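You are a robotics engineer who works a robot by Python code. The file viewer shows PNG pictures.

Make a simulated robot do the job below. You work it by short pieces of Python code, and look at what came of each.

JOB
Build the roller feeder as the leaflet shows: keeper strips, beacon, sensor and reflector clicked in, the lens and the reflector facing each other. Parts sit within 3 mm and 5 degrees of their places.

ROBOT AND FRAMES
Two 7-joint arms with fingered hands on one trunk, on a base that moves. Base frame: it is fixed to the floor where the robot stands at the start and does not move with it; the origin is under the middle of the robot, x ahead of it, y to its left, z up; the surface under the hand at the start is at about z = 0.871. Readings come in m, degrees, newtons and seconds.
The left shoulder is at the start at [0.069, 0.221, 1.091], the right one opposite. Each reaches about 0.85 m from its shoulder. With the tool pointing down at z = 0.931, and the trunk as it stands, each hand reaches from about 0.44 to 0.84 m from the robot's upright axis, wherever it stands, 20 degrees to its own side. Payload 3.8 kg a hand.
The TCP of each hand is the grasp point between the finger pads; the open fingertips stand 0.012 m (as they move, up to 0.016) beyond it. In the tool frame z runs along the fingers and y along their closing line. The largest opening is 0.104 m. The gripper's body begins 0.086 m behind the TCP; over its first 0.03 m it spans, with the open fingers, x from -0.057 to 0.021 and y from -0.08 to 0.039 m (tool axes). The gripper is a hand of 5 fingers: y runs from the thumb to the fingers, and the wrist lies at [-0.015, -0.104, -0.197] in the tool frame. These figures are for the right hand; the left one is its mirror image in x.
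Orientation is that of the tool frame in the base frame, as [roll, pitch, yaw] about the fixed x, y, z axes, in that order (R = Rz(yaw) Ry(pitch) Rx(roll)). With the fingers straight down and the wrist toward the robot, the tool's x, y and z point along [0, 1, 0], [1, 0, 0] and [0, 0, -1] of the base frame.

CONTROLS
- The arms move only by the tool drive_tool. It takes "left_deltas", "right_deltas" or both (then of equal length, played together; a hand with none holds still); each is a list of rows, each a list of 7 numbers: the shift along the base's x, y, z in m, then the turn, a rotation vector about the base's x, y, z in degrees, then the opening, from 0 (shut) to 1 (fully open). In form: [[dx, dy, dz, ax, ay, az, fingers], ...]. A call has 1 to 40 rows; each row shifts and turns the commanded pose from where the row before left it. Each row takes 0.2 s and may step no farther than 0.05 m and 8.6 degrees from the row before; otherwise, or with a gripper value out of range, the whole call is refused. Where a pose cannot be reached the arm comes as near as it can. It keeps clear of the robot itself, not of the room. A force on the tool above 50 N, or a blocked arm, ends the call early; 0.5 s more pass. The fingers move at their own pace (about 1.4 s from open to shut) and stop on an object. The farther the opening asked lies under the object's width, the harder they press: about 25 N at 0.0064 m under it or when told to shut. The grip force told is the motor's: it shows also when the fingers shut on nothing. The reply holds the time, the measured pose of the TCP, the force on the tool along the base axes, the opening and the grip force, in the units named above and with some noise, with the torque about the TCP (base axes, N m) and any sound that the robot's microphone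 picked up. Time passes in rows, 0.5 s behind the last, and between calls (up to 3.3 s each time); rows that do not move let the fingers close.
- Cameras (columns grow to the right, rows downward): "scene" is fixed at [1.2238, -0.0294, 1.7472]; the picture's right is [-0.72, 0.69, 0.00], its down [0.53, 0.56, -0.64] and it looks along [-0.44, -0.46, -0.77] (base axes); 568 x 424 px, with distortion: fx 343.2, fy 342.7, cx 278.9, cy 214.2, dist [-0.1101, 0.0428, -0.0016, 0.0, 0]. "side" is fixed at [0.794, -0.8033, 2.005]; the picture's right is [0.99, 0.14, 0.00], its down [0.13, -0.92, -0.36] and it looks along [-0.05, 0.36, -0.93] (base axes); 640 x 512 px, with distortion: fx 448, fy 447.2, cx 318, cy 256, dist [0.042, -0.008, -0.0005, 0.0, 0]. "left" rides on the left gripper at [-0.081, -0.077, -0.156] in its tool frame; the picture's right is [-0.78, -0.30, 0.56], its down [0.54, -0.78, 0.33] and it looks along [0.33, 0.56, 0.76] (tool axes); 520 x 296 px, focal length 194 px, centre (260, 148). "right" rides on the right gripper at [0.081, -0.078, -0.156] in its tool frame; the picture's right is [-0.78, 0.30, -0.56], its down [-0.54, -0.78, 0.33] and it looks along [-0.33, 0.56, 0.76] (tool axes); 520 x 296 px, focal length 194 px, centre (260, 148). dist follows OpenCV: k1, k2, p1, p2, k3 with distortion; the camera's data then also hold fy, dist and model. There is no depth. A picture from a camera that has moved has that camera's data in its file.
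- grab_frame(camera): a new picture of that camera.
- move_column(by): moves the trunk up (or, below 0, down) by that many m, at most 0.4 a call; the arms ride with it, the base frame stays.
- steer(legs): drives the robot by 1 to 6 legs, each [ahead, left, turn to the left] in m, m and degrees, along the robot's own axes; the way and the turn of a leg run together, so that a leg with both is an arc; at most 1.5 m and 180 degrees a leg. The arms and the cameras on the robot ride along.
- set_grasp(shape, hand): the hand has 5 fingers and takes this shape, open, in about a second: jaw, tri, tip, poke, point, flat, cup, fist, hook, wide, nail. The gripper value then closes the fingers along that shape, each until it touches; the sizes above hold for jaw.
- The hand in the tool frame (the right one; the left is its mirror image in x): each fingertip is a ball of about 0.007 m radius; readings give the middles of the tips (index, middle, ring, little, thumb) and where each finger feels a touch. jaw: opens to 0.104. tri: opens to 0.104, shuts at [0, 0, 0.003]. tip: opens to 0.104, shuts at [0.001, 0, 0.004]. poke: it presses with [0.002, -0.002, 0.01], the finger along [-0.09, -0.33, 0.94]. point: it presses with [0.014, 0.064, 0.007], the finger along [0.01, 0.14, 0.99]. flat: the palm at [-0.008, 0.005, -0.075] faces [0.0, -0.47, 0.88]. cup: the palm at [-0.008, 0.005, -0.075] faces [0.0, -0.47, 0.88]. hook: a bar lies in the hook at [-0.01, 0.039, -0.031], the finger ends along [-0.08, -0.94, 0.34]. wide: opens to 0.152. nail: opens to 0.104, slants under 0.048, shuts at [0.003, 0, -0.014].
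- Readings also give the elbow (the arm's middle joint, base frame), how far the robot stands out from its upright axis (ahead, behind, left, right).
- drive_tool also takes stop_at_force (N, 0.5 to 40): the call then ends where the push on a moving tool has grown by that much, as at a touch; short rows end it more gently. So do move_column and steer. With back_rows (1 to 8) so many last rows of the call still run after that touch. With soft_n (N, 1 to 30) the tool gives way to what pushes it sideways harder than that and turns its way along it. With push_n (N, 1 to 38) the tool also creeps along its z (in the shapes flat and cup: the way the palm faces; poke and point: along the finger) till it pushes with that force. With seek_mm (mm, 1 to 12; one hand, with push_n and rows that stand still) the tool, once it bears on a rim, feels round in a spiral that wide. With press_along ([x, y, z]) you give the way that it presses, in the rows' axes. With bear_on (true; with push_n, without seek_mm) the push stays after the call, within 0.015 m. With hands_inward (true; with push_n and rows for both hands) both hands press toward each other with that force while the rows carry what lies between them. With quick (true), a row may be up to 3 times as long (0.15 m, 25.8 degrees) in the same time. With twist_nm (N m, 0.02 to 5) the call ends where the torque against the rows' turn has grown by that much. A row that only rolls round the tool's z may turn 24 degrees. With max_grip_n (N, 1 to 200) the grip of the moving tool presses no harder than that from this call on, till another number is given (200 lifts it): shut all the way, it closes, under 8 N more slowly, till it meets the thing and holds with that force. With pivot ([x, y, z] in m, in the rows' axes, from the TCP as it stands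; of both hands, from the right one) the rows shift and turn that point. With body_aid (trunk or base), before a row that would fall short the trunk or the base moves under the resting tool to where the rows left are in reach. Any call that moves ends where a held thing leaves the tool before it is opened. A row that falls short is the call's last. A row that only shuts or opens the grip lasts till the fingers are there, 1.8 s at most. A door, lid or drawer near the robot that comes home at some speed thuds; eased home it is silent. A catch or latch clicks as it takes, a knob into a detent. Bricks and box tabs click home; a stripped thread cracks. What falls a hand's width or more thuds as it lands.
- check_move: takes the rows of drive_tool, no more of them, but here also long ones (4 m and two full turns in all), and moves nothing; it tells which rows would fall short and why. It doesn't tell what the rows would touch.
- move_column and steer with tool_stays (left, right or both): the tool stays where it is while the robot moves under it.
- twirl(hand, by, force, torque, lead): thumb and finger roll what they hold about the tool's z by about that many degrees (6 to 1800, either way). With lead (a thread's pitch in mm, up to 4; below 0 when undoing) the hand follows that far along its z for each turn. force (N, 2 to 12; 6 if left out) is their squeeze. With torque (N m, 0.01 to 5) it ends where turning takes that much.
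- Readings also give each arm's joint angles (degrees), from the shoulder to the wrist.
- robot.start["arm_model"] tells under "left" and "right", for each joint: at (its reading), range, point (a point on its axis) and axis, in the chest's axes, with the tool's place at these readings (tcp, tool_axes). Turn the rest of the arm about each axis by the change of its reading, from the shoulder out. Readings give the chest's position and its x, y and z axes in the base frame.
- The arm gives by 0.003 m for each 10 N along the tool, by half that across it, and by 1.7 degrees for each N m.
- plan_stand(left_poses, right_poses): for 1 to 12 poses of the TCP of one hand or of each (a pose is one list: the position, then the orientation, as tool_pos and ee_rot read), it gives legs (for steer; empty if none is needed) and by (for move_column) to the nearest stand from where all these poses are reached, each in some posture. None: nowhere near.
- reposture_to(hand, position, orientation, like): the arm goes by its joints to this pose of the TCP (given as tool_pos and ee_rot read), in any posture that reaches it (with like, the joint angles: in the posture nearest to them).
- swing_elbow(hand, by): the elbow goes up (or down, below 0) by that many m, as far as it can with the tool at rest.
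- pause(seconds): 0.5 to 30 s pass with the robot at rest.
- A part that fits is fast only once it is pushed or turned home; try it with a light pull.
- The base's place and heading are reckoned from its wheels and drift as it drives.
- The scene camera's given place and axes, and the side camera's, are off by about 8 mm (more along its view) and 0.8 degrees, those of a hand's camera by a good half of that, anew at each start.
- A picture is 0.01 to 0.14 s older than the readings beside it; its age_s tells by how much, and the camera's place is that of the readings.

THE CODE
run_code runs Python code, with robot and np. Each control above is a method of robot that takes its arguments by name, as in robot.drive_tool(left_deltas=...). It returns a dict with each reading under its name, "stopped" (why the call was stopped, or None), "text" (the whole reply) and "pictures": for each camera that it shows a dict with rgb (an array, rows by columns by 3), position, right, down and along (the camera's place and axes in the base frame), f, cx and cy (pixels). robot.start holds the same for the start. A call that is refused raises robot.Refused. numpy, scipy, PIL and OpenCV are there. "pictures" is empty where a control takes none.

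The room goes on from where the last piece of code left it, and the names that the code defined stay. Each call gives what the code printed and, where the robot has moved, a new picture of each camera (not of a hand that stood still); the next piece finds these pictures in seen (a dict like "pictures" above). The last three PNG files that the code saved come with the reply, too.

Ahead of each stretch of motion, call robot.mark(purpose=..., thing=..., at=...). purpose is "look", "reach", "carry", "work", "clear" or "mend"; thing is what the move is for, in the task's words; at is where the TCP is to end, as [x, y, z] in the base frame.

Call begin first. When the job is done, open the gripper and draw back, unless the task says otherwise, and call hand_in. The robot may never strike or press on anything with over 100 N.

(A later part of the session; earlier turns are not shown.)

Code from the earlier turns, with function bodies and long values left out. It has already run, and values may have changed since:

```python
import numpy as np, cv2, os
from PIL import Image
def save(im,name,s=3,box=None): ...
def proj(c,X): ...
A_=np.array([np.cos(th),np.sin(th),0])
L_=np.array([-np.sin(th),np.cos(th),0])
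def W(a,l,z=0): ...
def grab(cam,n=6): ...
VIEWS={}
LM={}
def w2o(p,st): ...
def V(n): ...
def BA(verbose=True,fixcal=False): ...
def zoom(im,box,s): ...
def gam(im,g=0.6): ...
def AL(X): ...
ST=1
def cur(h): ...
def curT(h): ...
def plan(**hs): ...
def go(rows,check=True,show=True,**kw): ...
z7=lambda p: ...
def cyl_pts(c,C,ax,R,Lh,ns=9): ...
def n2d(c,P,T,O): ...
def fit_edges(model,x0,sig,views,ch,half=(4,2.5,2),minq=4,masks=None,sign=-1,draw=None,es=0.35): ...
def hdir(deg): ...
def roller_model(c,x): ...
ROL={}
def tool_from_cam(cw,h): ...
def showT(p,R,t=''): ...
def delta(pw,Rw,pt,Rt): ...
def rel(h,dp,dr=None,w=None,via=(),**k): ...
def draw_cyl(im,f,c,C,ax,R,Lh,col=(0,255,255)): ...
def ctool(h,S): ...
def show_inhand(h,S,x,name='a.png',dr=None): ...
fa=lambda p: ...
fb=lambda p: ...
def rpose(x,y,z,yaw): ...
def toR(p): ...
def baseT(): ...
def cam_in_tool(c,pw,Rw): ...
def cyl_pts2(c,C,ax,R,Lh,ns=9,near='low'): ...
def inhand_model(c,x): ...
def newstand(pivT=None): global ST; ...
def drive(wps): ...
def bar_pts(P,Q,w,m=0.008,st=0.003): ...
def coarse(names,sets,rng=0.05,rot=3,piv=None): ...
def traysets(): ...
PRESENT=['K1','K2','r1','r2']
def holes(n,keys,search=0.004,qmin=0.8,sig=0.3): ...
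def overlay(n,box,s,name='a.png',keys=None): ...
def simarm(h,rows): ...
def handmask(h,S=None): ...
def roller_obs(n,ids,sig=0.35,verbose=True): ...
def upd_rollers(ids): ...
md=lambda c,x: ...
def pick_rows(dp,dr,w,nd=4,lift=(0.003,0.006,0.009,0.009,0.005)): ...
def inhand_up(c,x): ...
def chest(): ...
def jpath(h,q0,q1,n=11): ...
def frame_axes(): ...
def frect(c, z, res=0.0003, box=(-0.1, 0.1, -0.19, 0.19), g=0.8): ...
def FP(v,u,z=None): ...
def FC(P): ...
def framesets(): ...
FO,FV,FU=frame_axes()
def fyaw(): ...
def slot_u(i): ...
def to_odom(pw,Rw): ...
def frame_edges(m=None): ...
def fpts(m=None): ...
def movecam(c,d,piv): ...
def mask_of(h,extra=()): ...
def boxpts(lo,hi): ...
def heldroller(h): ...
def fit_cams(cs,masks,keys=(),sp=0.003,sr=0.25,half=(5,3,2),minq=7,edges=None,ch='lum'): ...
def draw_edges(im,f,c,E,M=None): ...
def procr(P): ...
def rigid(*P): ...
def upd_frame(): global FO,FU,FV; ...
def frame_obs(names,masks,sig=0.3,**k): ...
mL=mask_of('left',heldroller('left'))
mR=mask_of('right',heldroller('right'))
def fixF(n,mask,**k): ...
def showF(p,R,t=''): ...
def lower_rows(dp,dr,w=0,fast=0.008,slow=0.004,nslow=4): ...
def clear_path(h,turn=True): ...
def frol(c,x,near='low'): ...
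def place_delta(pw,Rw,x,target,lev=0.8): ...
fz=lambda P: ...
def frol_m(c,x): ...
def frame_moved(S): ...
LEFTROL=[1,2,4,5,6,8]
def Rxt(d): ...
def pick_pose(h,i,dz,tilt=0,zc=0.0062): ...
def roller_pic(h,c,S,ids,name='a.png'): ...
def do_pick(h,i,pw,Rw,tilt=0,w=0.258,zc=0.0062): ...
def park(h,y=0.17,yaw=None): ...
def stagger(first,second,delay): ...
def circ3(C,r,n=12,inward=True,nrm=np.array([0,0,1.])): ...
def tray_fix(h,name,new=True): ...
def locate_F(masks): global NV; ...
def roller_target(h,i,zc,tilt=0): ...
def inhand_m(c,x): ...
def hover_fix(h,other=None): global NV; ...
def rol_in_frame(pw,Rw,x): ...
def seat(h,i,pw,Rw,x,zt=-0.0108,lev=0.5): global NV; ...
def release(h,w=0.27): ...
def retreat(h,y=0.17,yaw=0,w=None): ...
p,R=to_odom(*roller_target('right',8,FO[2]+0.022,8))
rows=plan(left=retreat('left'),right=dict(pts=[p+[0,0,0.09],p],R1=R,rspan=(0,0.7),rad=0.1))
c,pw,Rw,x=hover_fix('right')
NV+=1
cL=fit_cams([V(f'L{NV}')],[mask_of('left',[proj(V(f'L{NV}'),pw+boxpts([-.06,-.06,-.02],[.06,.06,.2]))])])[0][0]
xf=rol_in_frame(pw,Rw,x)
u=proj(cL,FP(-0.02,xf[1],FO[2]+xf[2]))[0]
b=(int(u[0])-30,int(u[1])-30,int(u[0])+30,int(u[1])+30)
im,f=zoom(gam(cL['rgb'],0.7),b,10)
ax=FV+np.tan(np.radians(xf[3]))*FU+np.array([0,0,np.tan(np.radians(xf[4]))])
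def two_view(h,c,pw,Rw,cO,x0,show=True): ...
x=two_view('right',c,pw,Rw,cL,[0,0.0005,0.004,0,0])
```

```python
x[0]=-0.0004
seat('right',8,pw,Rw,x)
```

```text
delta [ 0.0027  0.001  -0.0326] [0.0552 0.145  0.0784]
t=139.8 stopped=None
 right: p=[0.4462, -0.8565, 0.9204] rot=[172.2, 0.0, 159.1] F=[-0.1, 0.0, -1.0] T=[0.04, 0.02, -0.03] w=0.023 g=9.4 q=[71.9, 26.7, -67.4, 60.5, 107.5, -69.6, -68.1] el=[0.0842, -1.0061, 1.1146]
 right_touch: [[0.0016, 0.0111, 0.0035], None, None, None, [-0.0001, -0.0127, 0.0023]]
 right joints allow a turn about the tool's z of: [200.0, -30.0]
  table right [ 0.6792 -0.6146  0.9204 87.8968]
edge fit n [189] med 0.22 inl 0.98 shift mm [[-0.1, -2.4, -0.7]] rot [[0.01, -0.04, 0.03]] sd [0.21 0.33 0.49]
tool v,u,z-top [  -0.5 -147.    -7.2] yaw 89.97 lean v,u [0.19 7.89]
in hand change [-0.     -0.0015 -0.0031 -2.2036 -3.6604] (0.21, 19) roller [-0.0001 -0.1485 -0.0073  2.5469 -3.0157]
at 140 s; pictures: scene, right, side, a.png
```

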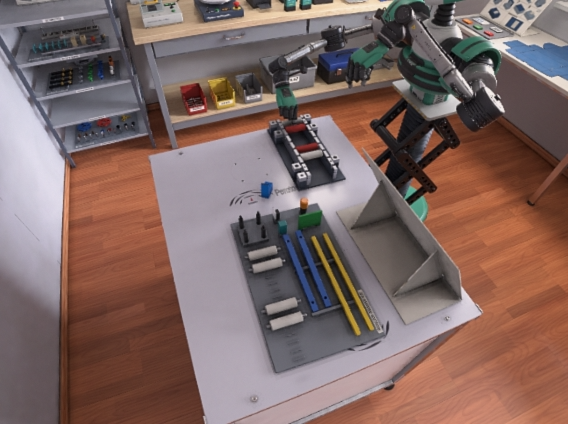

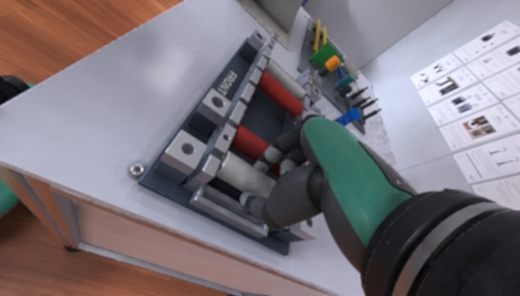

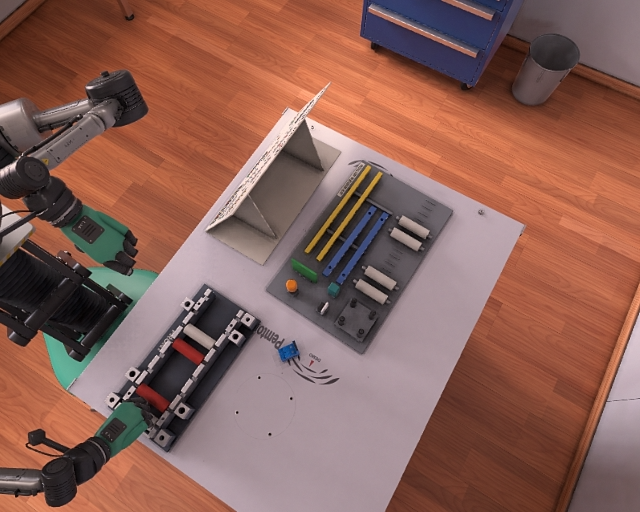

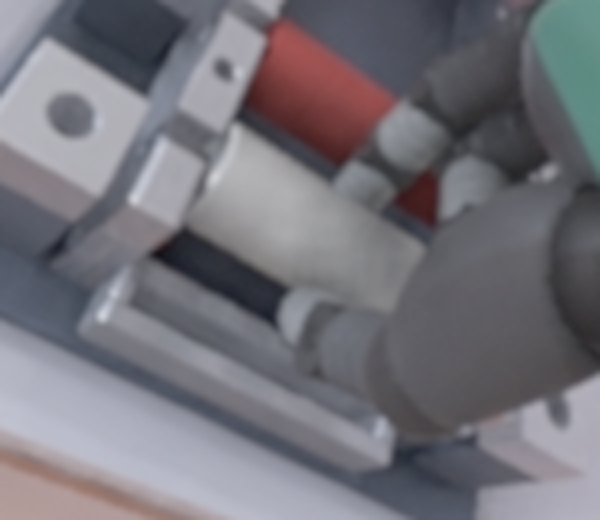

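```python
release('right')
r=go(plan(right=retreat('right')))
def check_rollers(ids):
    global NV
    NV+=1; n=f'L{NV}'; VIEWS[n]=(grab('left',4),'left',ST); cL=fit_cams([V(n)],[mask_of('left')])[0][0]
    S=grab('side',4); cS=fit_cams([dict(V('side'),rgb=S['rgb'],f32=S['f32'])],[None])[0][0]
    for i in ids:
        x,sd,q=fit_edges(frol_m,[0,slot_u(i),-0.011,0,0],[1e-5,.002,.003,2,3],[cS,cL],'red' if i in(4,7) else 'lum',minq=8,half=(2,1.5)); print('slot',i,'du,z mm',round((x[1]-slot_u(i))*1e3,1),round(x[2]*1e3,1),'yaw,pitch',x[3:].round(1),q)
    Image.fromarray(frect(cS,FO[2]-0.003,res=0.0005)).save('a.png')
check_rollers([3,4,7,8])
def goto_L(a=1.16,l=0.64):
    global NV
    robot.mark(purpose='reach',thing=THING,at=list(w2o(W(1.0,0.18,1.2),ST)))
    drive([(0.2,0.65,-36),(a,l,-90)])
    NV+=1; ns=[f'R{NV}',f'L{NV}']
    for n,h in zip(ns,('right','left')): VIEWS[n]=(grab(h,5),h,ST)
    coarse(ns,traysets(),rng=0.05,rot=4.5)
    for n in ns: holes(n,['r1a','r1b','r2a','r2b']); roller_obs(n,LEFTROL)
    BA(False); upd_frame(); print('base',baseT()); return ns
THING='white rollers'
ns=goto_L()
```

```text
t=141.7 stopped=None
 right joints allow a turn about the tool's z of: [200.0, -30.0]
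17 rows: every row is in reach
t=145.5 stopped=None
 right: p=[0.2884, -0.9141, 1.2005] rot=[180.0, -0.5, 68.9] F=[0.7, 0.7, 0.2] T=[0.02, 0.0, -0.03] w=0.0294 g=0.1 q=[104.9, 56.8, -66.6, 119.8, 78.1, -97.2, 59.5] el=[-0.0308, -1.0924, 1.2538]
 right joints allow a turn about the tool's z of: [130.0, -160.0]
  table right [ 0.5484 -0.72    1.2005 -2.3032]
edge fit n [344] med 0.16 inl 0.98 shift mm [[-1.1, -1.6, -1.5]] rot [[-0.01, 0.19, 0.05]] sd [0.84 0.7  0.49]
edge fit n [380] med 0.12 inl 1.0 shift mm [[-1.0, 2.0, 1.8]] rot [[-0.14, -0.05, 0.04]] sd [1.95 2.66 1.19]
slot 3 du,z mm -0.0 -9.1 yaw,pitch [0.2 0.1] (0.14, 44)
slot 4 du,z mm -0.2 -9.8 yaw,pitch [-0.5 -0. ] (0.05, 44)
slot 7 du,z mm -0.3 -10.3 yaw,pitch [-0.1  0.2] (0.09, 44)
slot 8 du,z mm 1.1 -9.5 yaw,pitch [ 0.1 -0.6] (0.22, 33)
legs [[-0.307, 1.16, -33.497], [0.462, 0.883, -54.0]] clear 0.072
t=158.6 stopped=None
 cut short: leg 2
base [  1.1778   0.6624 -89.8032]
coarse shift [0.027 0.016 0.15 ]
R36 holes [('r1a', [0.7, -0.8]), ('r1b', [1.1, -0.2]), ('r2a', [1.2, -0.7]), ('r2b', [0.9, -0.0])]
R36 [(1, [-2.3, -3.7], np.float64(-0.1)), (2, [-2.8, -3.1], np.float64(0.4)), (5, [-2.3, -2.4], np.float64(-0.0)), (6, [-1.4, -3.3], np.float64(0.2))]
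L36 holes []
L36 [(1, [-3.9, -3.4], np.float64(-1.1)), (2, [-4.6, -2.5], np.float64(0.4)), (5, [-4.5, -1.8], np.float64(0.3)), (6, [-3.5, -2.6], np.float64(-0.1))]
base [  1.1614   0.6399 -89.7431]
at 159 s; pictures: scene, right, left, side, a.png
```

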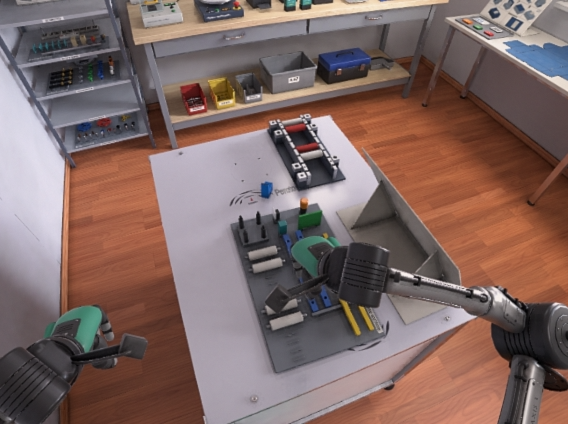

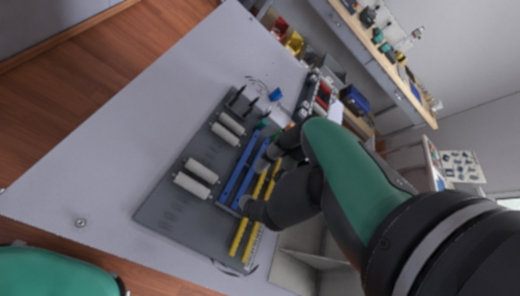

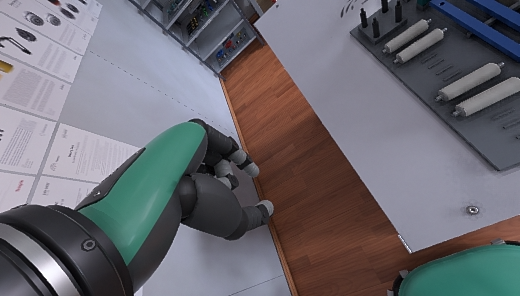

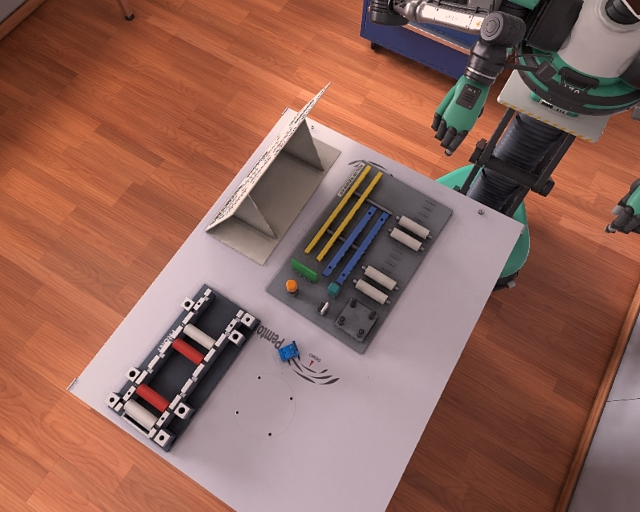

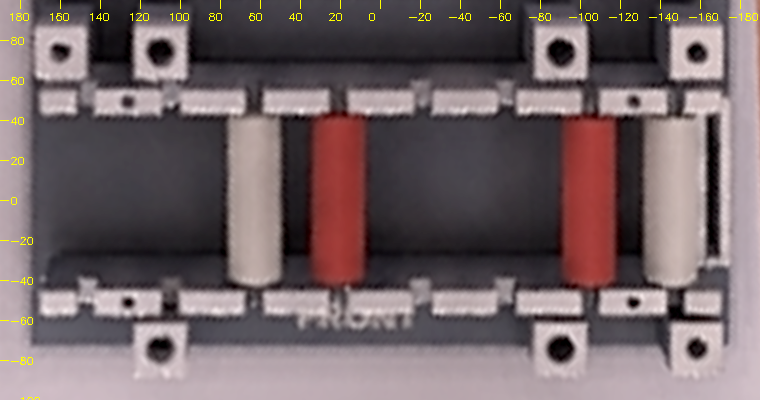

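```python
upd_rollers(LEFTROL); ZROL=np.mean([ROL[i][2] for i in LEFTROL])
for i in LEFTROL: ROL[i][3]=0.5*ROL[i][3]+0.5*-2.85
print(ZROL,[ROL[i][:4] for i in LEFTROL])
p,R=to_odom(*pick_pose('right',2,0.024,5,0.0072))
robot.mark(purpose='reach',thing='white roller',at=list(p-[0,0,0.024]))
rows=plan(right=dict(pts=[p+[0,0,0.10],p],R1=R,w=0.305,rspan=(0,0.7),rad=0.1)); simarm('right',rows['right'])
r=go(rows)
NV+=1; c,pw,Rw,S=tray_fix('right',f'R{NV}'); roller_pic('right',c,S,LEFTROL); print(AL(pick_pose('right',2,0,5,0.0072)[0]))
```

```text
0.8899886543308876 [array([ 0.9863, -0.0829,  0.89  , -2.686 ]), array([ 0.9886, -0.0387,  0.89  , -2.8526]), array([ 0.995 ,  0.0939,  0.89  , -2.7372]), array([ 0.9969,  0.1378,  0.89  , -2.7592])]
 sim right elbow end [0.8   0.357 1.147] min z 1.147 leaflet dist elbow 0.167 forearm 0.167 q [ 80.  34. -84.  73.  47. -55.  53.]
12 rows: every row is in reach
t=161.3 stopped=None
 right: p=[0.9468, -0.3948, 0.9196] rot=[174.9, 0.2, -21.8] F=[-1.2, -0.3, 0.4] T=[-0.02, 0.01, -0.03] w=0.0319 g=0.1 q=[79.2, 34.0, -83.0, 72.3, 45.6, -55.3, 53.2] el=[0.8995, 0.0407, 1.1462]
 right joints allow a turn about the tool's z of: [70.0, -70.0]
  table right [  0.9886  -0.039    0.9196 -92.9253]
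edge fit n [27] med 0.37 inl 1.0 shift mm [[-0.5, -1.8, -3.2]] rot [[-0.03, 0.04, 0.02]] sd [1.2 0.6 1.2]
vis a,l,z [ 0.9878 -0.0398  0.918 ] yaw -92.9 lean a,l [-0.7  -5.21]
   read [  0.9886  -0.039    0.9196 -92.9253]
[ 0.9886 -0.038   0.8972]
at 161 s; pictures: scene, right, side, a.png
```

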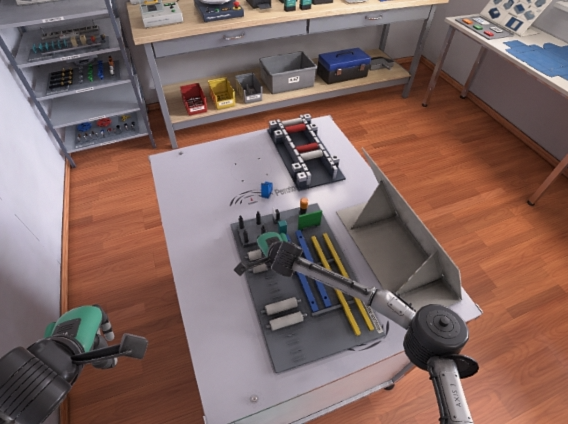

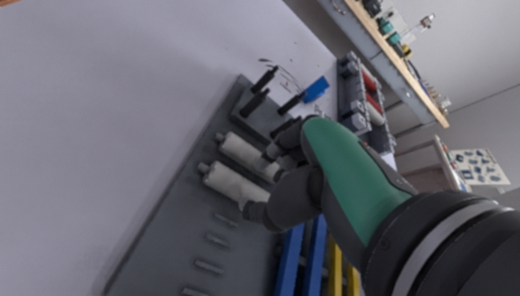

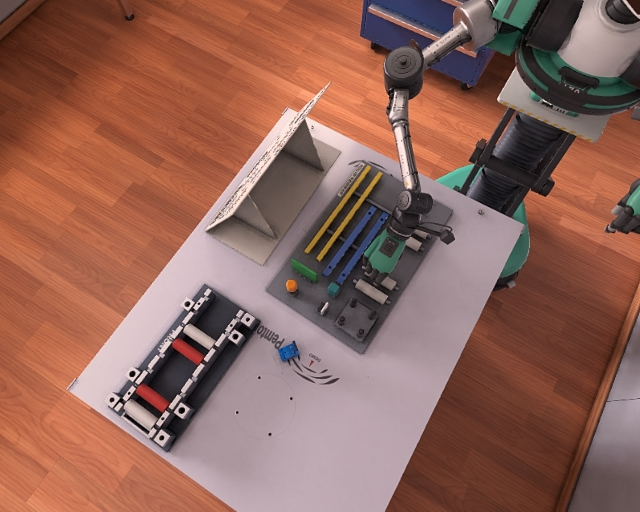

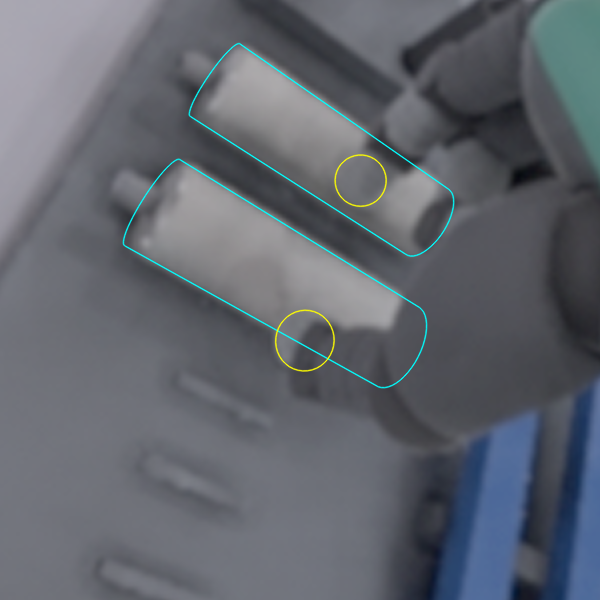

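```python
import inspect
def tray_fix(h,name,new=True):
    if new: VIEWS[name]=(grab(h,5),h,ST)
    S=VIEWS[name][0]; c=V(name); mk=handmask(h); L=[]; inf=0.0005 if h=='right' else 0.0001
    for i in LEFTROL:
        C=W(ROL[i][0],ROL[i][1],ZROL); ax=hdir(ROL[i][3]); P,T,O=cyl_pts2(c,C,ax,0.0129+inf,0.0421+inf,near='up')
        keep=np.ones(len(P),bool); keep[18:]=(O[18:]@(c['position']-C))<0; L.append((P[keep],T[keep],O[keep]))
    for k in PRESENT:
        if k[0]=='r':
            d=LM[k+'b']-LM[k+'a']; n=np.cross(d,np.cross([0,0,1],d)); n/=np.linalg.norm(n)
            L+=[circ3(LM[k+e],0.0039,nrm=n) for e in 'ab']
    EE=tuple(np.vstack([l[k] for l in L]) for k in range(3))
    cs,_,M=fit_cams([c],[mk],sp=0.001,sr=0.15,edges=lambda m:EE,half=(4,2.5,2),minq=4)
    pw,Rw=tool_from_cam(cs[0],h); showT(pw,Rw,'vis'); print('   read',curT(h)); return cs[0],pw,Rw,S
c,pw,Rw,S=tray_fix('right',f'R{NV}',False)
pw=0.6*pw+0.4*W(*curT('right')[:3])
ok=do_pick('right',2,pw,Rw,tilt=5,w=0.27,zc=0.0072); print(ok)
if ok:
    LEFTROL.remove(2)
    p,R=to_odom(*pick_pose('left',5,0.024))
    pk=park('right',0.26); robot.mark(purpose='carry',thing='white rollers',at=list(pk['pts'][-1]))
    rows=stagger(('right',pk),('left',dict(pts=[p+[0,0,0.07]+0.05*A_,p],R1=R,w=0.305,rspan=(0,0.7),rad=0.1)),11)
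    for h in rows: simarm(h,rows[h])
    r=go(rows)
    NV+=1; c,pw,Rw,S=tray_fix('left',f'L{NV}'); roller_pic('left',c,S,LEFTROL); print(ROL[5])
```

```text
edge fit n [27] med 0.13 inl 1.0 shift mm [[-0.3, -0.4, -0.9]] rot [[0.04, -0.01, 0.0]] sd [0.85 0.49 0.82]
vis a,l,z [ 0.988  -0.0384  0.9204] yaw -92.92 lean a,l [-0.68 -5.13]
   read [  0.9886  -0.039    0.9196 -92.9253]
delta [ 0.0005  0.0004 -0.0229] [-0.0023 -0.4512  0.1025]
t=163.7 stopped=None
 right: p=[0.9482, -0.3933, 0.8959] rot=[175.2, -0.3, -21.9] F=[0.4, -0.1, 0.0] T=[-0.03, -0.02, 0.03] w=0.0182 g=8.8 q=[78.7, 33.6, -85.3, 71.0, 45.7, -52.5, 54.6] el=[0.8994, 0.0409, 1.1363]
 left_mean force: [0.0, 0.1, 0.17]
 right_mean force: [0.13, 0.13, 0.3]
 right_touch: [[0.001, 0.0131, 0.0046], None, None, None, [-0.0004, -0.0124, 0.0043]]
 right joints allow a turn about the tool's z of: [70.0, -70.0]
  table right [  0.9895  -0.0371   0.8959 -93.0683]
[0.0005, 0.0174, 0.0034] [0.0, -0.0182, 0.0027]
True
 sim right elbow end [0.701 0.439 1.228] min z 1.14 leaflet dist elbow 0.165 forearm 0.158 q [  97.   60.  -61.   85.  122. -101.  -52.]
 sim left elbow end [1.314 0.333 1.144] min z 1.144 leaflet dist elbow 0.661 forearm 0.358 q [ 82.  -8. -89.  63.  42. -74.  74.]
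24 rows: every row is in reach
t=169.2 stopped=None
 right: p=[0.9406, -0.1517, 1.2] rot=[179.7, -0.1, 71.9] F=[0.1, 0.0, -1.0] T=[0.0, -0.03, 0.03] w=0.0178 g=9.1 q=[95.2, 59.2, -58.4, 85.6, 121.6, -101.6, -51.5] el=[0.8299, 0.1472, 1.2234]
 left: p=[0.9971, -0.2695, 0.9221] rot=[180.0, -0.2, -21.5] F=[-0.2, -1.1, 0.3] T=[0.01, -0.03, 0.02] w=0.0285 g=0.1 q=[81.0, -7.5, -88.2, 63.7, 40.8, -74.9, 74.0] el=[1.3727, -0.1494, 1.1426]
 right_touch: [[0.0012, 0.0133, 0.0033], None, None, None, [0.0013, -0.0139, 0.0044]]
 left joints allow a turn about the tool's z of: [90.0, -30.0]
 right joints allow a turn about the tool's z of: [220.0, -40.0]
  table right [0.9042 0.1891 1.2    0.7563]
  table left [  0.9957   0.0958   0.9221 -92.6431]
edge fit n [99] med 0.26 inl 1.0 shift mm [[1.0, 1.0, -0.3]] rot [[0.13, 0.19, -0.13]] sd [0.16 0.13 0.3 ]
vis a,l,z [0.9959 0.0953 0.9212] yaw -93.01 lean a,l [-0.06 -0.1 ]
   read [  0.9957   0.0958   0.9221 -92.6431]
[ 0.995   0.0939  0.89   -2.7372  0.0131  0.0419]
at 169 s; pictures: scene, right, left, side, a.png
```

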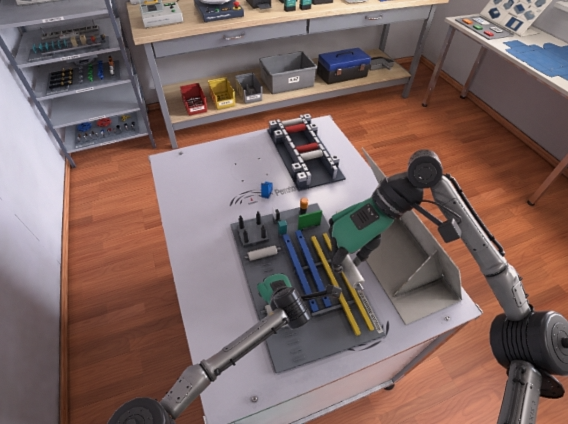

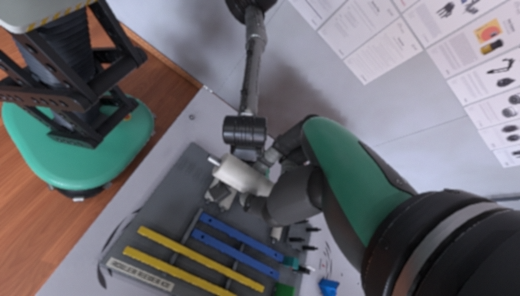

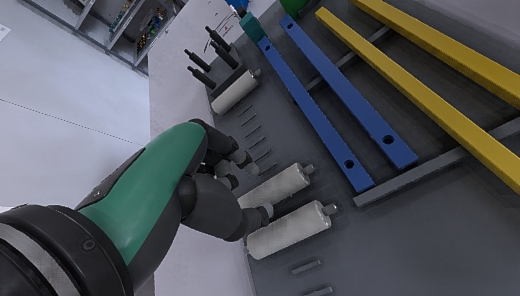

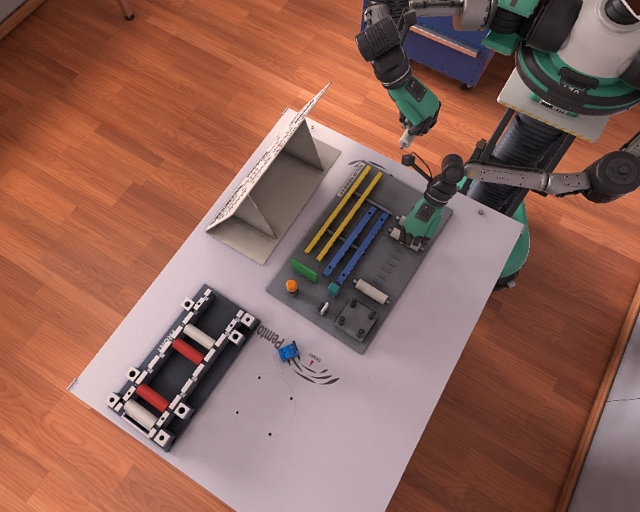

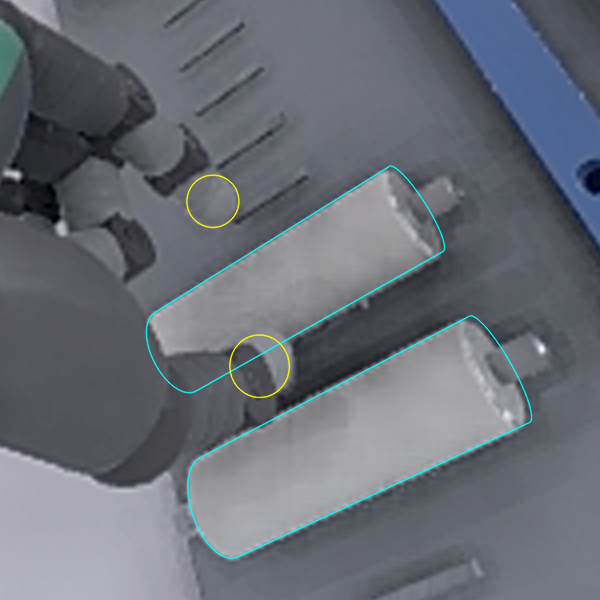

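```python
robot.mark(purpose='reach',thing='white roller',at=list(cur('left')[0]-[0,0,0.025]))
ok=do_pick('left',5,pw,Rw,w=0.272,zc=0.0062); print(ok)
def goto_F(a,l,masks,thing):
    robot.mark(purpose='carry',thing=thing,at=list(w2o(W(a+0.45,l,1.2),ST)))
    drive([(0.2,0.65,-36),(a,l,-2)]); return locate_F(masks)
if ok:
    LEFTROL.remove(5)
    pk=park('left'); pk['pts'][0]=pk['pts'][0]+0.03*A_; robot.mark(purpose='carry',thing='white rollers',at=list(pk['pts'][-1]))
    pk['pts'].insert(0,cur('left')[0]+[0,0,0.05])
    r=go(plan(left=pk))
    if r and r['stopped'] is None and r['left_touch'][0] and r['right_touch'][0]:
        ns=goto_F(0.14,-0.46,[mL,mR],'white rollers')
```

```text
delta [-0.0014 -0.001  -0.025 ] [ 0.0731 -0.085   0.2716]
t=171.5 stopped=None
 left: p=[0.9954, -0.2731, 0.8951] rot=[180.0, -0.2, -21.5] F=[-0.1, 0.2, 0.8] T=[-0.02, -0.01, 0.0] w=0.0206 g=8.4 q=[79.3, -8.6, -90.7, 60.6, 40.1, -71.6, 74.8] el=[1.3725, -0.143, 1.1336]
 left_mean force: [-0.04, 0.01, -0.19]
 left_touch: [[0.0001, 0.0115, 0.0031], None, None, None, [-0.0004, -0.014, 0.0033]]
 right_mean force: [-0.07, -0.01, -0.86]
 right_touch: [[0.0015, 0.0123, 0.0032], None, None, None, [0.0013, -0.013, 0.0044]]
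 left joints allow a turn about the tool's z of: [90.0, -20.0]
  table left [  0.9953   0.0919   0.8951 -92.6431]
[-0.0002, 0.0158, 0.0033] [0.0004, -0.0192, 0.0035]
True
19 rows: every row is in reach
t=175.8 stopped=None
 left: p=[1.3465, -0.2889, 1.2034] rot=[179.7, -0.1, -108.7] F=[0.4, 0.6, -0.5] T=[-0.04, 0.01, -0.04] w=0.02 g=9.0 q=[93.8, 50.7, -56.4, 91.1, 117.8, -96.0, -40.0] el=[1.6607, -0.1658, 1.2225]
 left_touch: [[0.0004, 0.0123, 0.0033], None, None, None, [0.0, -0.0136, 0.0041]]
 right_touch: [[0.0005, 0.0125, 0.0045], None, None, None, [0.0009, -0.0132, 0.004]]
 left joints allow a turn about the tool's z of: [60.0, -220.0]
  table left [  1.3327   0.1904   1.2034 180.1563]
legs [[-0.464, -0.883, 53.743], [0.309, -1.085, 34.0]] clear 0.048
t=187.9 stopped=None
 left_touch: [[-0.0002, 0.0116, 0.0025], None, None, None, [-0.0001, -0.014, 0.004]]
 right_touch: [[0.0021, 0.013, 0.004], None, None, None, [0.0013, -0.0129, 0.0038]]
 cut short: leg 1
base [ 0.1332 -0.4798 -1.0431]
coarse shift [-0.031  -0.0155  0.2   ]
edge fit n [179, 132] med 0.2 inl 0.99 shift mm [[0.3, 0.5, -1.8], [0.7, 0.7, -0.5]] rot [[-0.07, -0.17, -0.17], [0.01, 0.14, -0.29]] sd [1.08 0.76 1.04]
base [ 0.1569 -0.4497 -1.4365] stand [-0.0387  0.0251 -0.0757]
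at 188 s; pictures: scene, right, left, side
```

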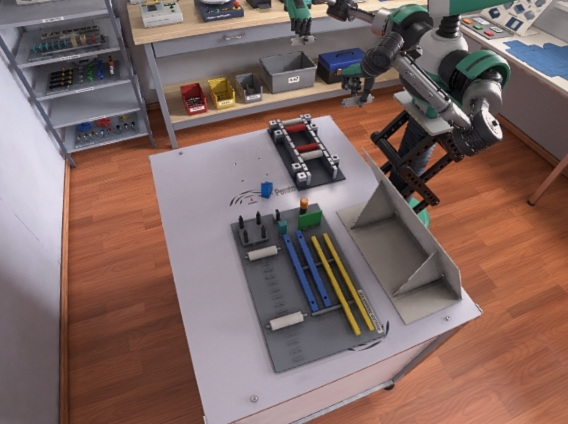

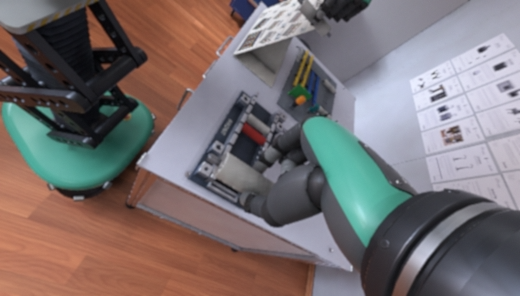

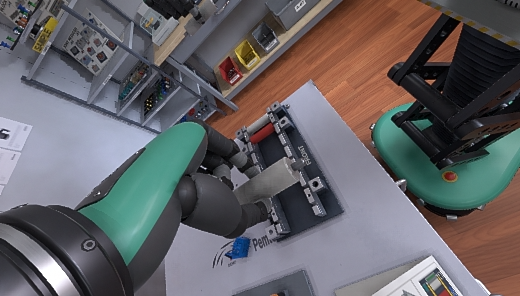

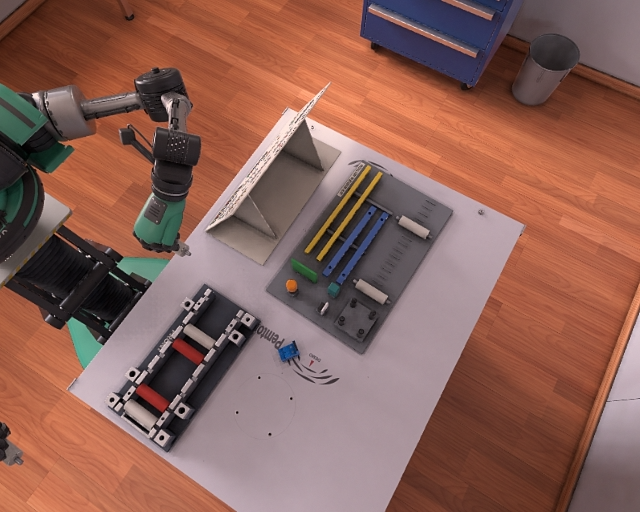

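```python
HOLD={'left':np.array([0.0003,-0.001,0.005]),'right':np.array([0,0.0,0.006])}
p,R=to_odom(*roller_target('left',5,FO[2]+0.022,-4))
robot.mark(purpose='carry',thing='white roller',at=list(p-[0,0,0.032]))
rows=plan(left=dict(pts=[p+[0,0,0.08],p],R1=R,rspan=(0,0.7),rad=0.1)); simarm('left',rows['left'])
r=go(rows)
c,pw,Rw,x=hover_fix('left'); print(rol_in_frame(pw,Rw,x))
```

```text
sim left elbow end [ 0.474 -0.163  1.14 ] min z 1.14 leaflet dist elbow 0.163 forearm 0.131 q [ 79.  21. -75.  73.  96. -70. -44.]
11 rows: every row is in reach
t=191.0 stopped=None
 left: p=[0.4806, -0.742, 0.9553] rot=[-175.9, 0.1, -20.3] F=[-0.2, -0.3, -1.1] T=[0.01, -0.02, -0.01] w=0.0204 g=9.2 q=[79.0, 20.7, -73.9, 73.4, 94.9, -70.5, -43.2] el=[0.3859, -0.3646, 1.1327]
 left_touch: [[0.0001, 0.0113, 0.0028], None, None, None, [0.0009, -0.0138, 0.0023]]
 right_touch: [[0.001, 0.0128, 0.0039], None, None, None, [0.002, -0.013, 0.0035]]
 left joints allow a turn about the tool's z of: [50.0, -190.0]
  table left [  0.6831  -0.4917   0.9553 -91.8437]
edge fit n [124] med 0.17 inl 0.99 shift mm [[-1.6, 0.4, -0.3]] rot [[-0.13, -0.3, 0.09]] sd [0.15 0.15 0.21]
tool v,u,z-top [ -2.2 -23.3  27.5] yaw -89.84 lean v,u [0.5  3.92]
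in hand [ 0.0003 -0.0009  0.0035  2.7223  1.1955] [0.     0.0006 0.0012 1.0295 1.9505] (0.15, 18)
[-0.0018 -0.0222  0.0241 -2.5118 -0.8668]
at 191 s; pictures: scene, left, side, a.png
```

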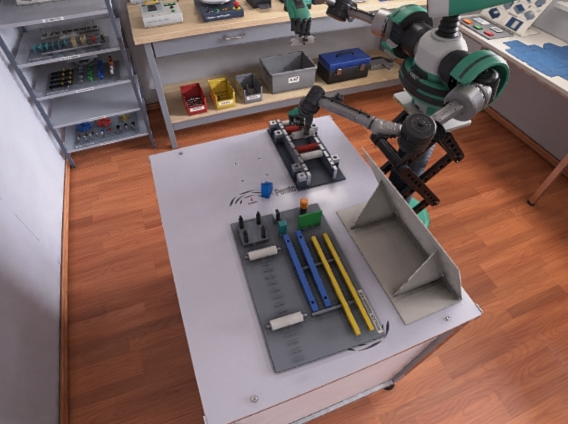

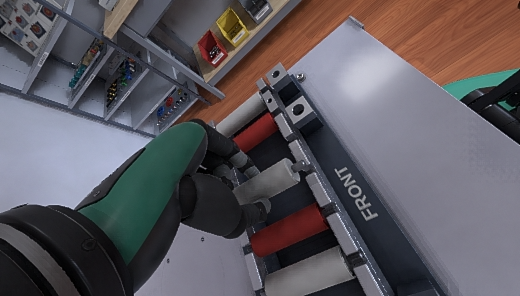

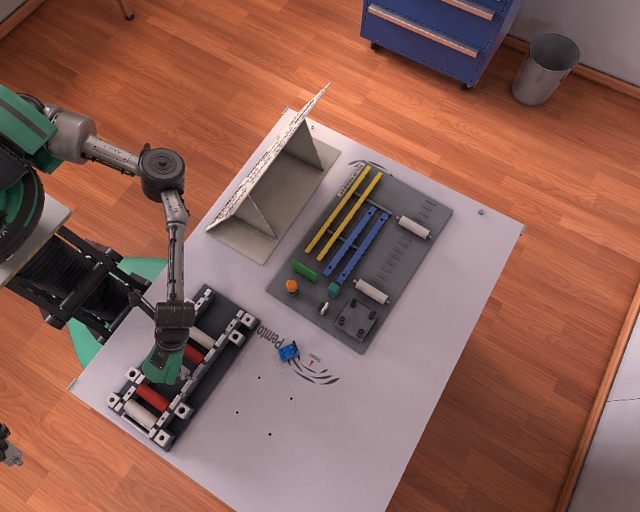

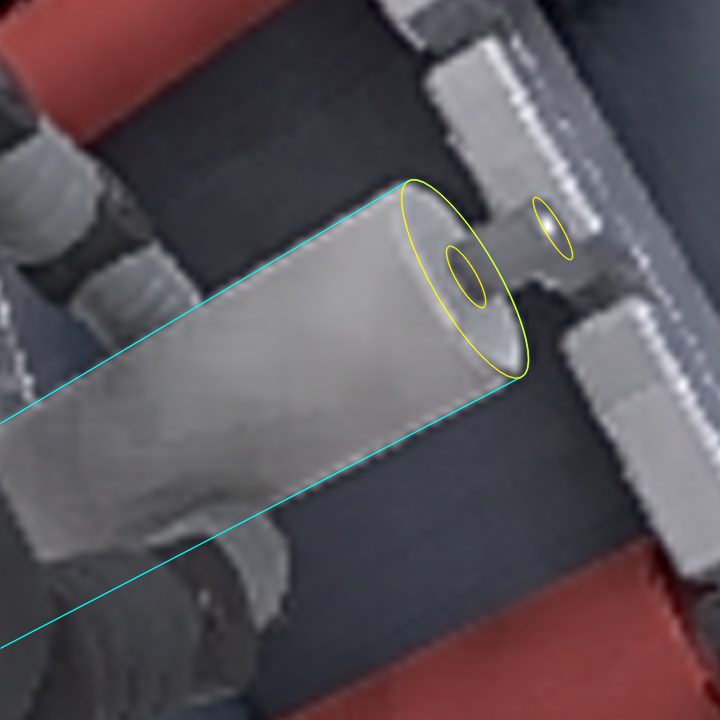

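```python
NV+=1; VIEWS[f'R{NV}']=(grab('right',5),'right',ST); cR=V(f'R{NV}')
S=grab('scene',5); cC=fit_cams([dict(V('scene'),rgb=S['rgb'],f32=S['f32'])],[mask_of(None,[proj(V('scene'),pw+boxpts([-.06,-.06,-.02],[.06,.06,.2]))])])[0][0]
S=grab('side',5); cS=fit_cams([dict(V('side'),rgb=S['rgb'],f32=S['f32'])],[mask_of(None,[proj(V('side'),pw+boxpts([-.06,-.06,-.02],[.06,.06,.2]))])])[0][0]
xf=rol_in_frame(pw,Rw,x); ax=FV+np.tan(np.radians(xf[3]))*FU+np.array([0,0,np.tan(np.radians(xf[4]))]); ims=[]
for cc,hw in ((cR,25),(cC,18),(cS,22)):
    u=proj(cc,FP(xf[0],xf[1],FO[2]+xf[2]))[0].astype(int); im,f=zoom(gam(cc['rgb'],0.7),(u[0]-hw,u[1]-hw,u[0]+hw,u[1]+hw),225/hw)
    draw_cyl(im,f,cc,FP(xf[0],xf[1],FO[2]+xf[2]),ax,0.0129,0.0423); draw_cyl(im,f,cc,FP(xf[0],xf[1],FO[2]+xf[2]),ax,0.004,0.054,(255,255,0)); ims.append(im[:449])
Image.fromarray(np.hstack(ims)).save('a.png')
```

```text
edge fit n [189] med 0.2 inl 0.97 shift mm [[-2.4, -1.7, -0.7]] rot [[-0.0, -0.07, 0.05]] sd [2.68 1.95 2.61]
edge fit n [264] med 0.12 inl 0.99 shift mm [[-0.3, 1.3, 2.0]] rot [[-0.08, -0.03, 0.04]] sd [2.04 2.41 1.22]
at 191 s; pictures: a.png
```

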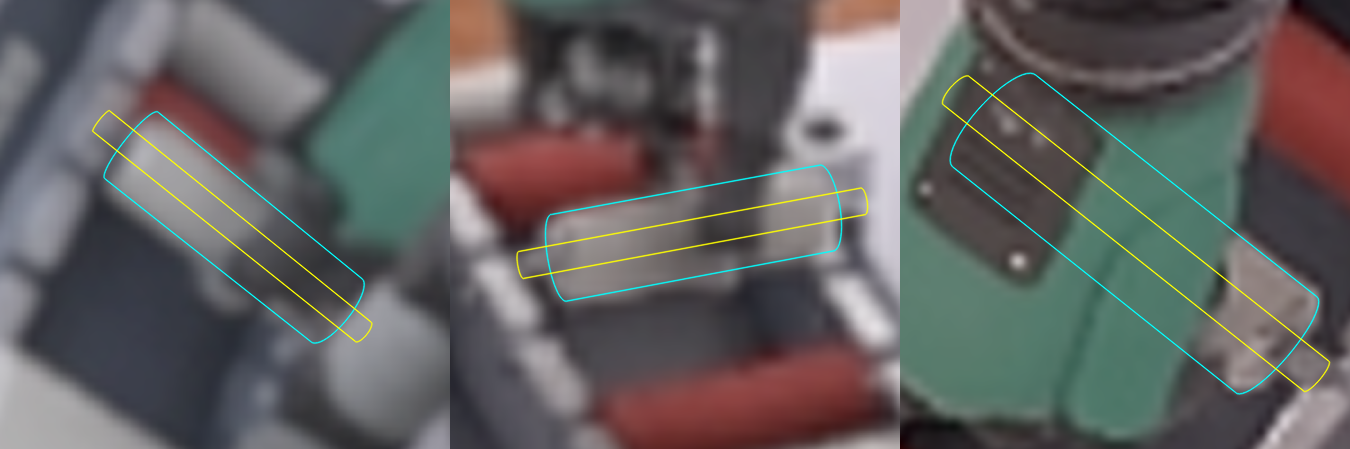

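```python
x[2]=0.004; x[1]=-0.0007; x[3]=2.4; x[4]=0.5
seat('left',5,pw,Rw,x,zt=-0.0095,lev=0.85)
```

```text
delta [ 0.0022  0.0006 -0.0331] [-0.0467 -0.1195  1.9023]
t=193.3 stopped=None
 left: p=[0.4826, -0.742, 0.9224] rot=[-176.0, -0.1, -18.6] F=[1.0, 0.2, 0.2] T=[0.0, 0.04, -0.01] w=0.0183 g=8.9 q=[76.7, 20.6, -76.0, 72.1, 93.8, -66.6, -43.6] el=[0.3809, -0.3638, 1.1277]
 left_touch: [[-0.0001, 0.0119, 0.0034], None, None, None, [0.0012, -0.0143, 0.0033]]
 right_touch: [[0.0009, 0.0127, 0.0043], None, None, None, [0.0016, -0.0129, 0.0042]]
 left joints allow a turn about the tool's z of: [50.0, -180.0]
  table left [  0.685   -0.4911   0.9224 -90.1296]
edge fit n [124] med 0.17 inl 0.99 shift mm [[-1.3, -0.2, -0.4]] rot [[-0.03, -0.39, 0.11]] sd [0.09 0.13 0.19]
tool v,u,z-top [ -0.  -22.5  -5. ] yaw -88.14 lean v,u [0.3  4.02]
in hand change [ 0.     -0.0009 -0.0013 -0.3899  0.5691] (0.11, 17) roller [ 0.0002 -0.0207 -0.0076 -0.1041 -0.777 ]
at 193 s; pictures: scene, left, side, a.png
```

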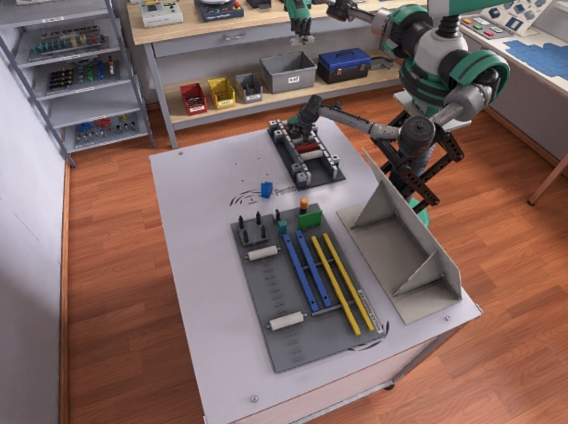

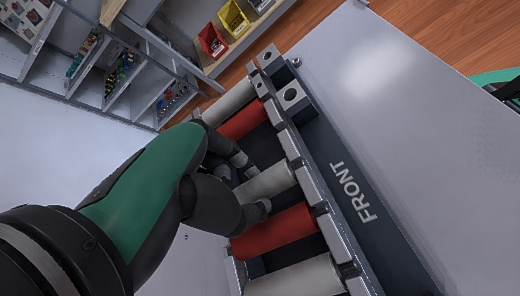

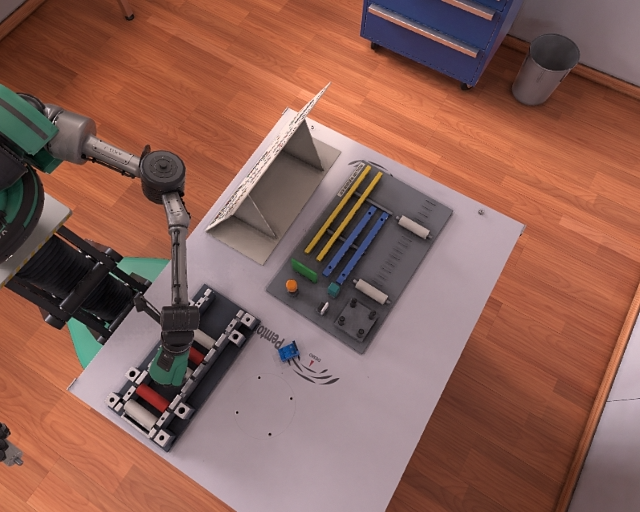

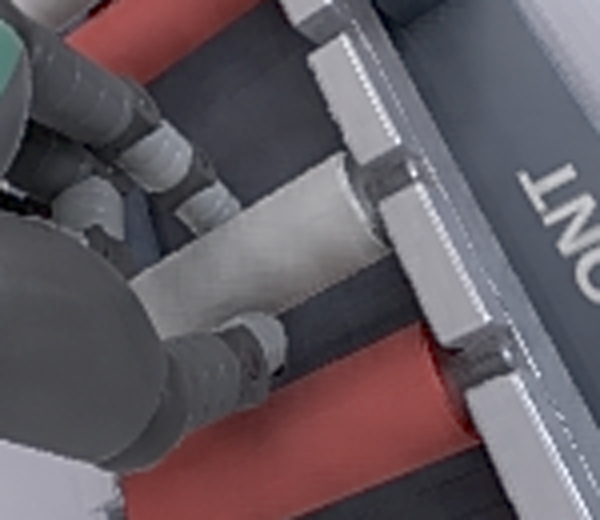

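```python
release('left')
p,R=to_odom(*roller_target('right',2,FO[2]+0.022,-3))
robot.mark(purpose='carry',thing='white roller',at=list(p-[0,0,0.032]))
lp=retreat('left',0.22); lp['pts'][0]=cur('left')[0]+[0,0,0.15]; lp['rad']=0.1
rows=stagger(('left',lp),('right',dict(pts=[p+[0,0,0.09]-0.04*L_,p],R1=R,rspan=(0,0.7),rad=0.1)),6)
for h in rows: simarm(h,rows[h])
r=go(rows)
def other_cam(o,pw):
    global NV
    NV+=1; n=o[0].upper()+str(NV); VIEWS[n]=(grab(o,5),o,ST)
    return fit_cams([V(n)],[mask_of(o,[proj(V(n),pw+boxpts([-.06,-.06,-.02],[.06,.06,.2]))])])[0][0]
c,pw,Rw,x=hover_fix('right'); cL=other_cam('left',pw)
x=two_view('right',c,pw,Rw,cL,[0,0.0003,0.006,0,0]); print(rol_in_frame(pw,Rw,x))
```

```text
t=195.5 stopped=None
 right_touch: [[0.0017, 0.0123, 0.0045], None, None, None, [0.001, -0.0127, 0.0047]]
 left joints allow a turn about the tool's z of: [50.0, -180.0]
 sim left elbow end [0.346 0.019 1.245] min z 1.14 leaflet dist elbow 0.163 forearm 0.132 q [105.  65. -66. 119.  80. -95.  52.]
 sim right elbow end [ 0.471 -0.695  1.153] min z 1.153 leaflet dist elbow 0.564 forearm 0.304 q [ 83.   9. -80.  63.  97. -66. -41.]
19 rows: every row is in reach
t=199.7 stopped=None
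 left: p=[0.4942, -0.4822, 1.2002] rot=[-179.9, 0.1, 69.8] F=[0.6, -0.6, -0.4] T=[0.01, -0.01, -0.02] w=0.0264 g=0.2 q=[104.0, 65.5, -65.8, 119.3, 79.9, -94.3, 51.0] el=[0.3202, -0.1501, 1.2454]
 right: p=[0.5272, -0.6216, 0.957] rot=[-177.1, 0.3, 159.8] F=[0.2, -0.1, -0.4] T=[-0.01, 0.01, -0.03] w=0.0178 g=8.8 q=[82.6, 8.4, -79.4, 62.6, 97.1, -65.4, -41.6] el=[0.2151, -0.8696, 1.1511]
 right_touch: [[0.001, 0.0133, 0.0039], None, None, None, [-0.0001, -0.0131, 0.0046]]
 left joints allow a turn about the tool's z of: [160.0, -130.0]
 right joints allow a turn about the tool's z of: [150.0, -30.0]
  table left [ 0.6137 -0.241   1.2002 -1.7367]
  table right [ 0.6891 -0.3628  0.957  88.2483]
edge fit n [70] med 0.24 inl 0.99 shift mm [[-2.1, -1.3, -0.2]] rot [[-0.18, -1.04, 0.04]] sd [0.3  0.23 0.47]
tool v,u,z-top [ -2.1 104.6  28.8] yaw 90.2 lean v,u [ 1.29 -2.54]
in hand [-0.     -0.002   0.0025 -0.3183 -1.6324] [0.     0.0008 0.0015 1.2143 2.2011] (0.19, 16)
edge fit n [135] med 0.14 inl 0.98 shift mm [[-1.0, -0.2, -0.2]] rot [[0.02, -0.02, 0.02]] sd [1.02 0.66 1.22]
two view [ 0.     -0.      0.0066 -0.0382 -1.141   0.0005] [0.     0.0002 0.0006 0.4772 1.3567 0.0001] (0.18, 32)
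[-0.0019  0.1043  0.0222  0.2483  0.1401]
at 200 s; pictures: scene, right, left, side, a.png
```

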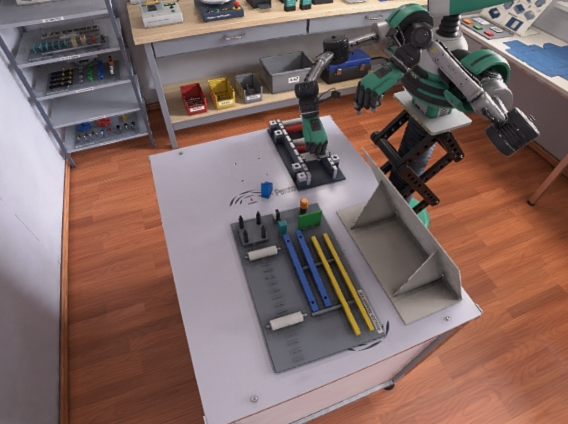

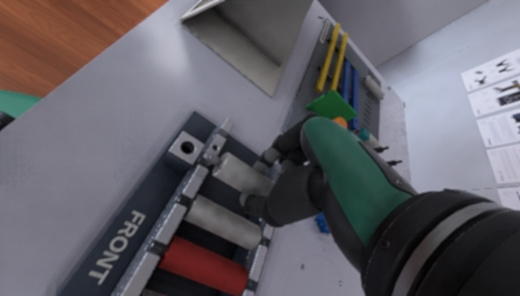

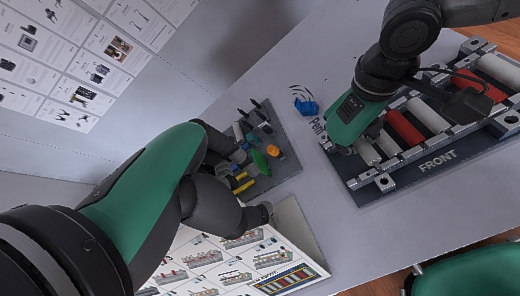

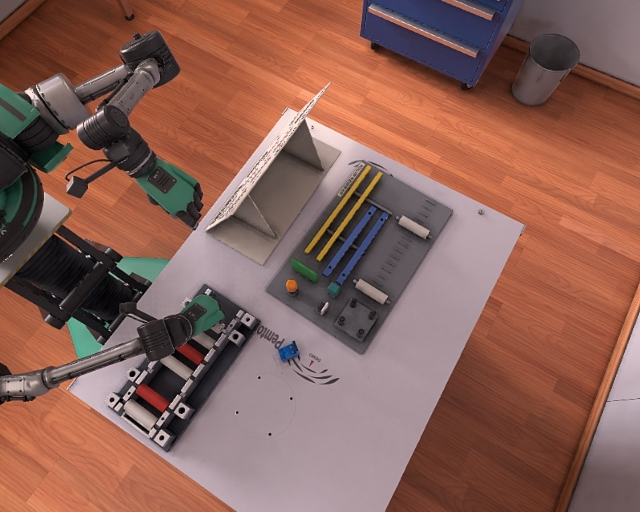

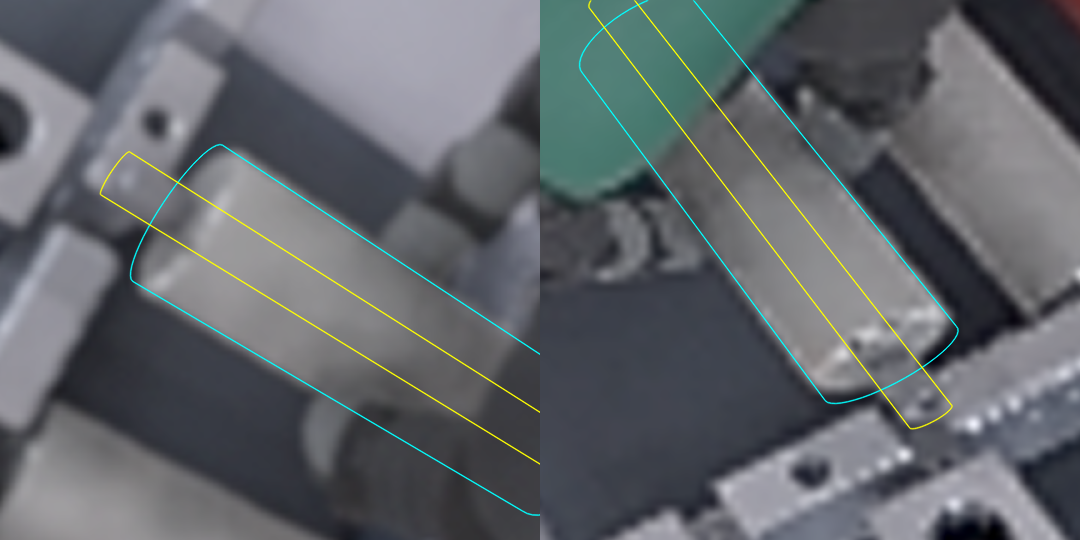

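```python
x[0]=-0.0016; x[4]=-1.1
seat('right',2,pw,Rw,x,zt=-0.0095)
```

```text
delta [ 0.0006  0.0005 -0.0317] [ 0.0315  0.0849 -0.1251]
t=201.8 stopped=None
 right: p=[0.5267, -0.6216, 0.9246] rot=[-177.1, 0.3, 159.8] F=[-0.1, -0.5, -1.3] T=[-0.02, 0.0, -0.01] w=0.0178 g=8.8 q=[79.6, 7.6, -79.9, 60.7, 95.7, -63.2, -43.6] el=[0.2151, -0.8655, 1.1396]
 right_touch: [[0.0014, 0.0133, 0.0045], None, None, None, [-0.0007, -0.0129, 0.0042]]
 right joints allow a turn about the tool's z of: [140.0, -30.0]
  table right [ 0.6887 -0.3629  0.9246 88.2483]
edge fit n [64] med 0.25 inl 1.0 shift mm [[-1.4, -0.8, 0.1]] rot [[-0.3, -0.93, 0.07]] sd [0.14 0.13 0.49]
tool v,u,z-top [ -1.3 105.4  -2.9] yaw 90.23 lean v,u [ 1.21 -2.72]
in hand change [-0.     -0.0018 -0.0042 -1.1457 -1.375 ] (0.17, 17) roller [ 0.0004  0.1035 -0.0052  1.3464 -1.3286]
at 202 s; pictures: scene, right, side, a.png
```

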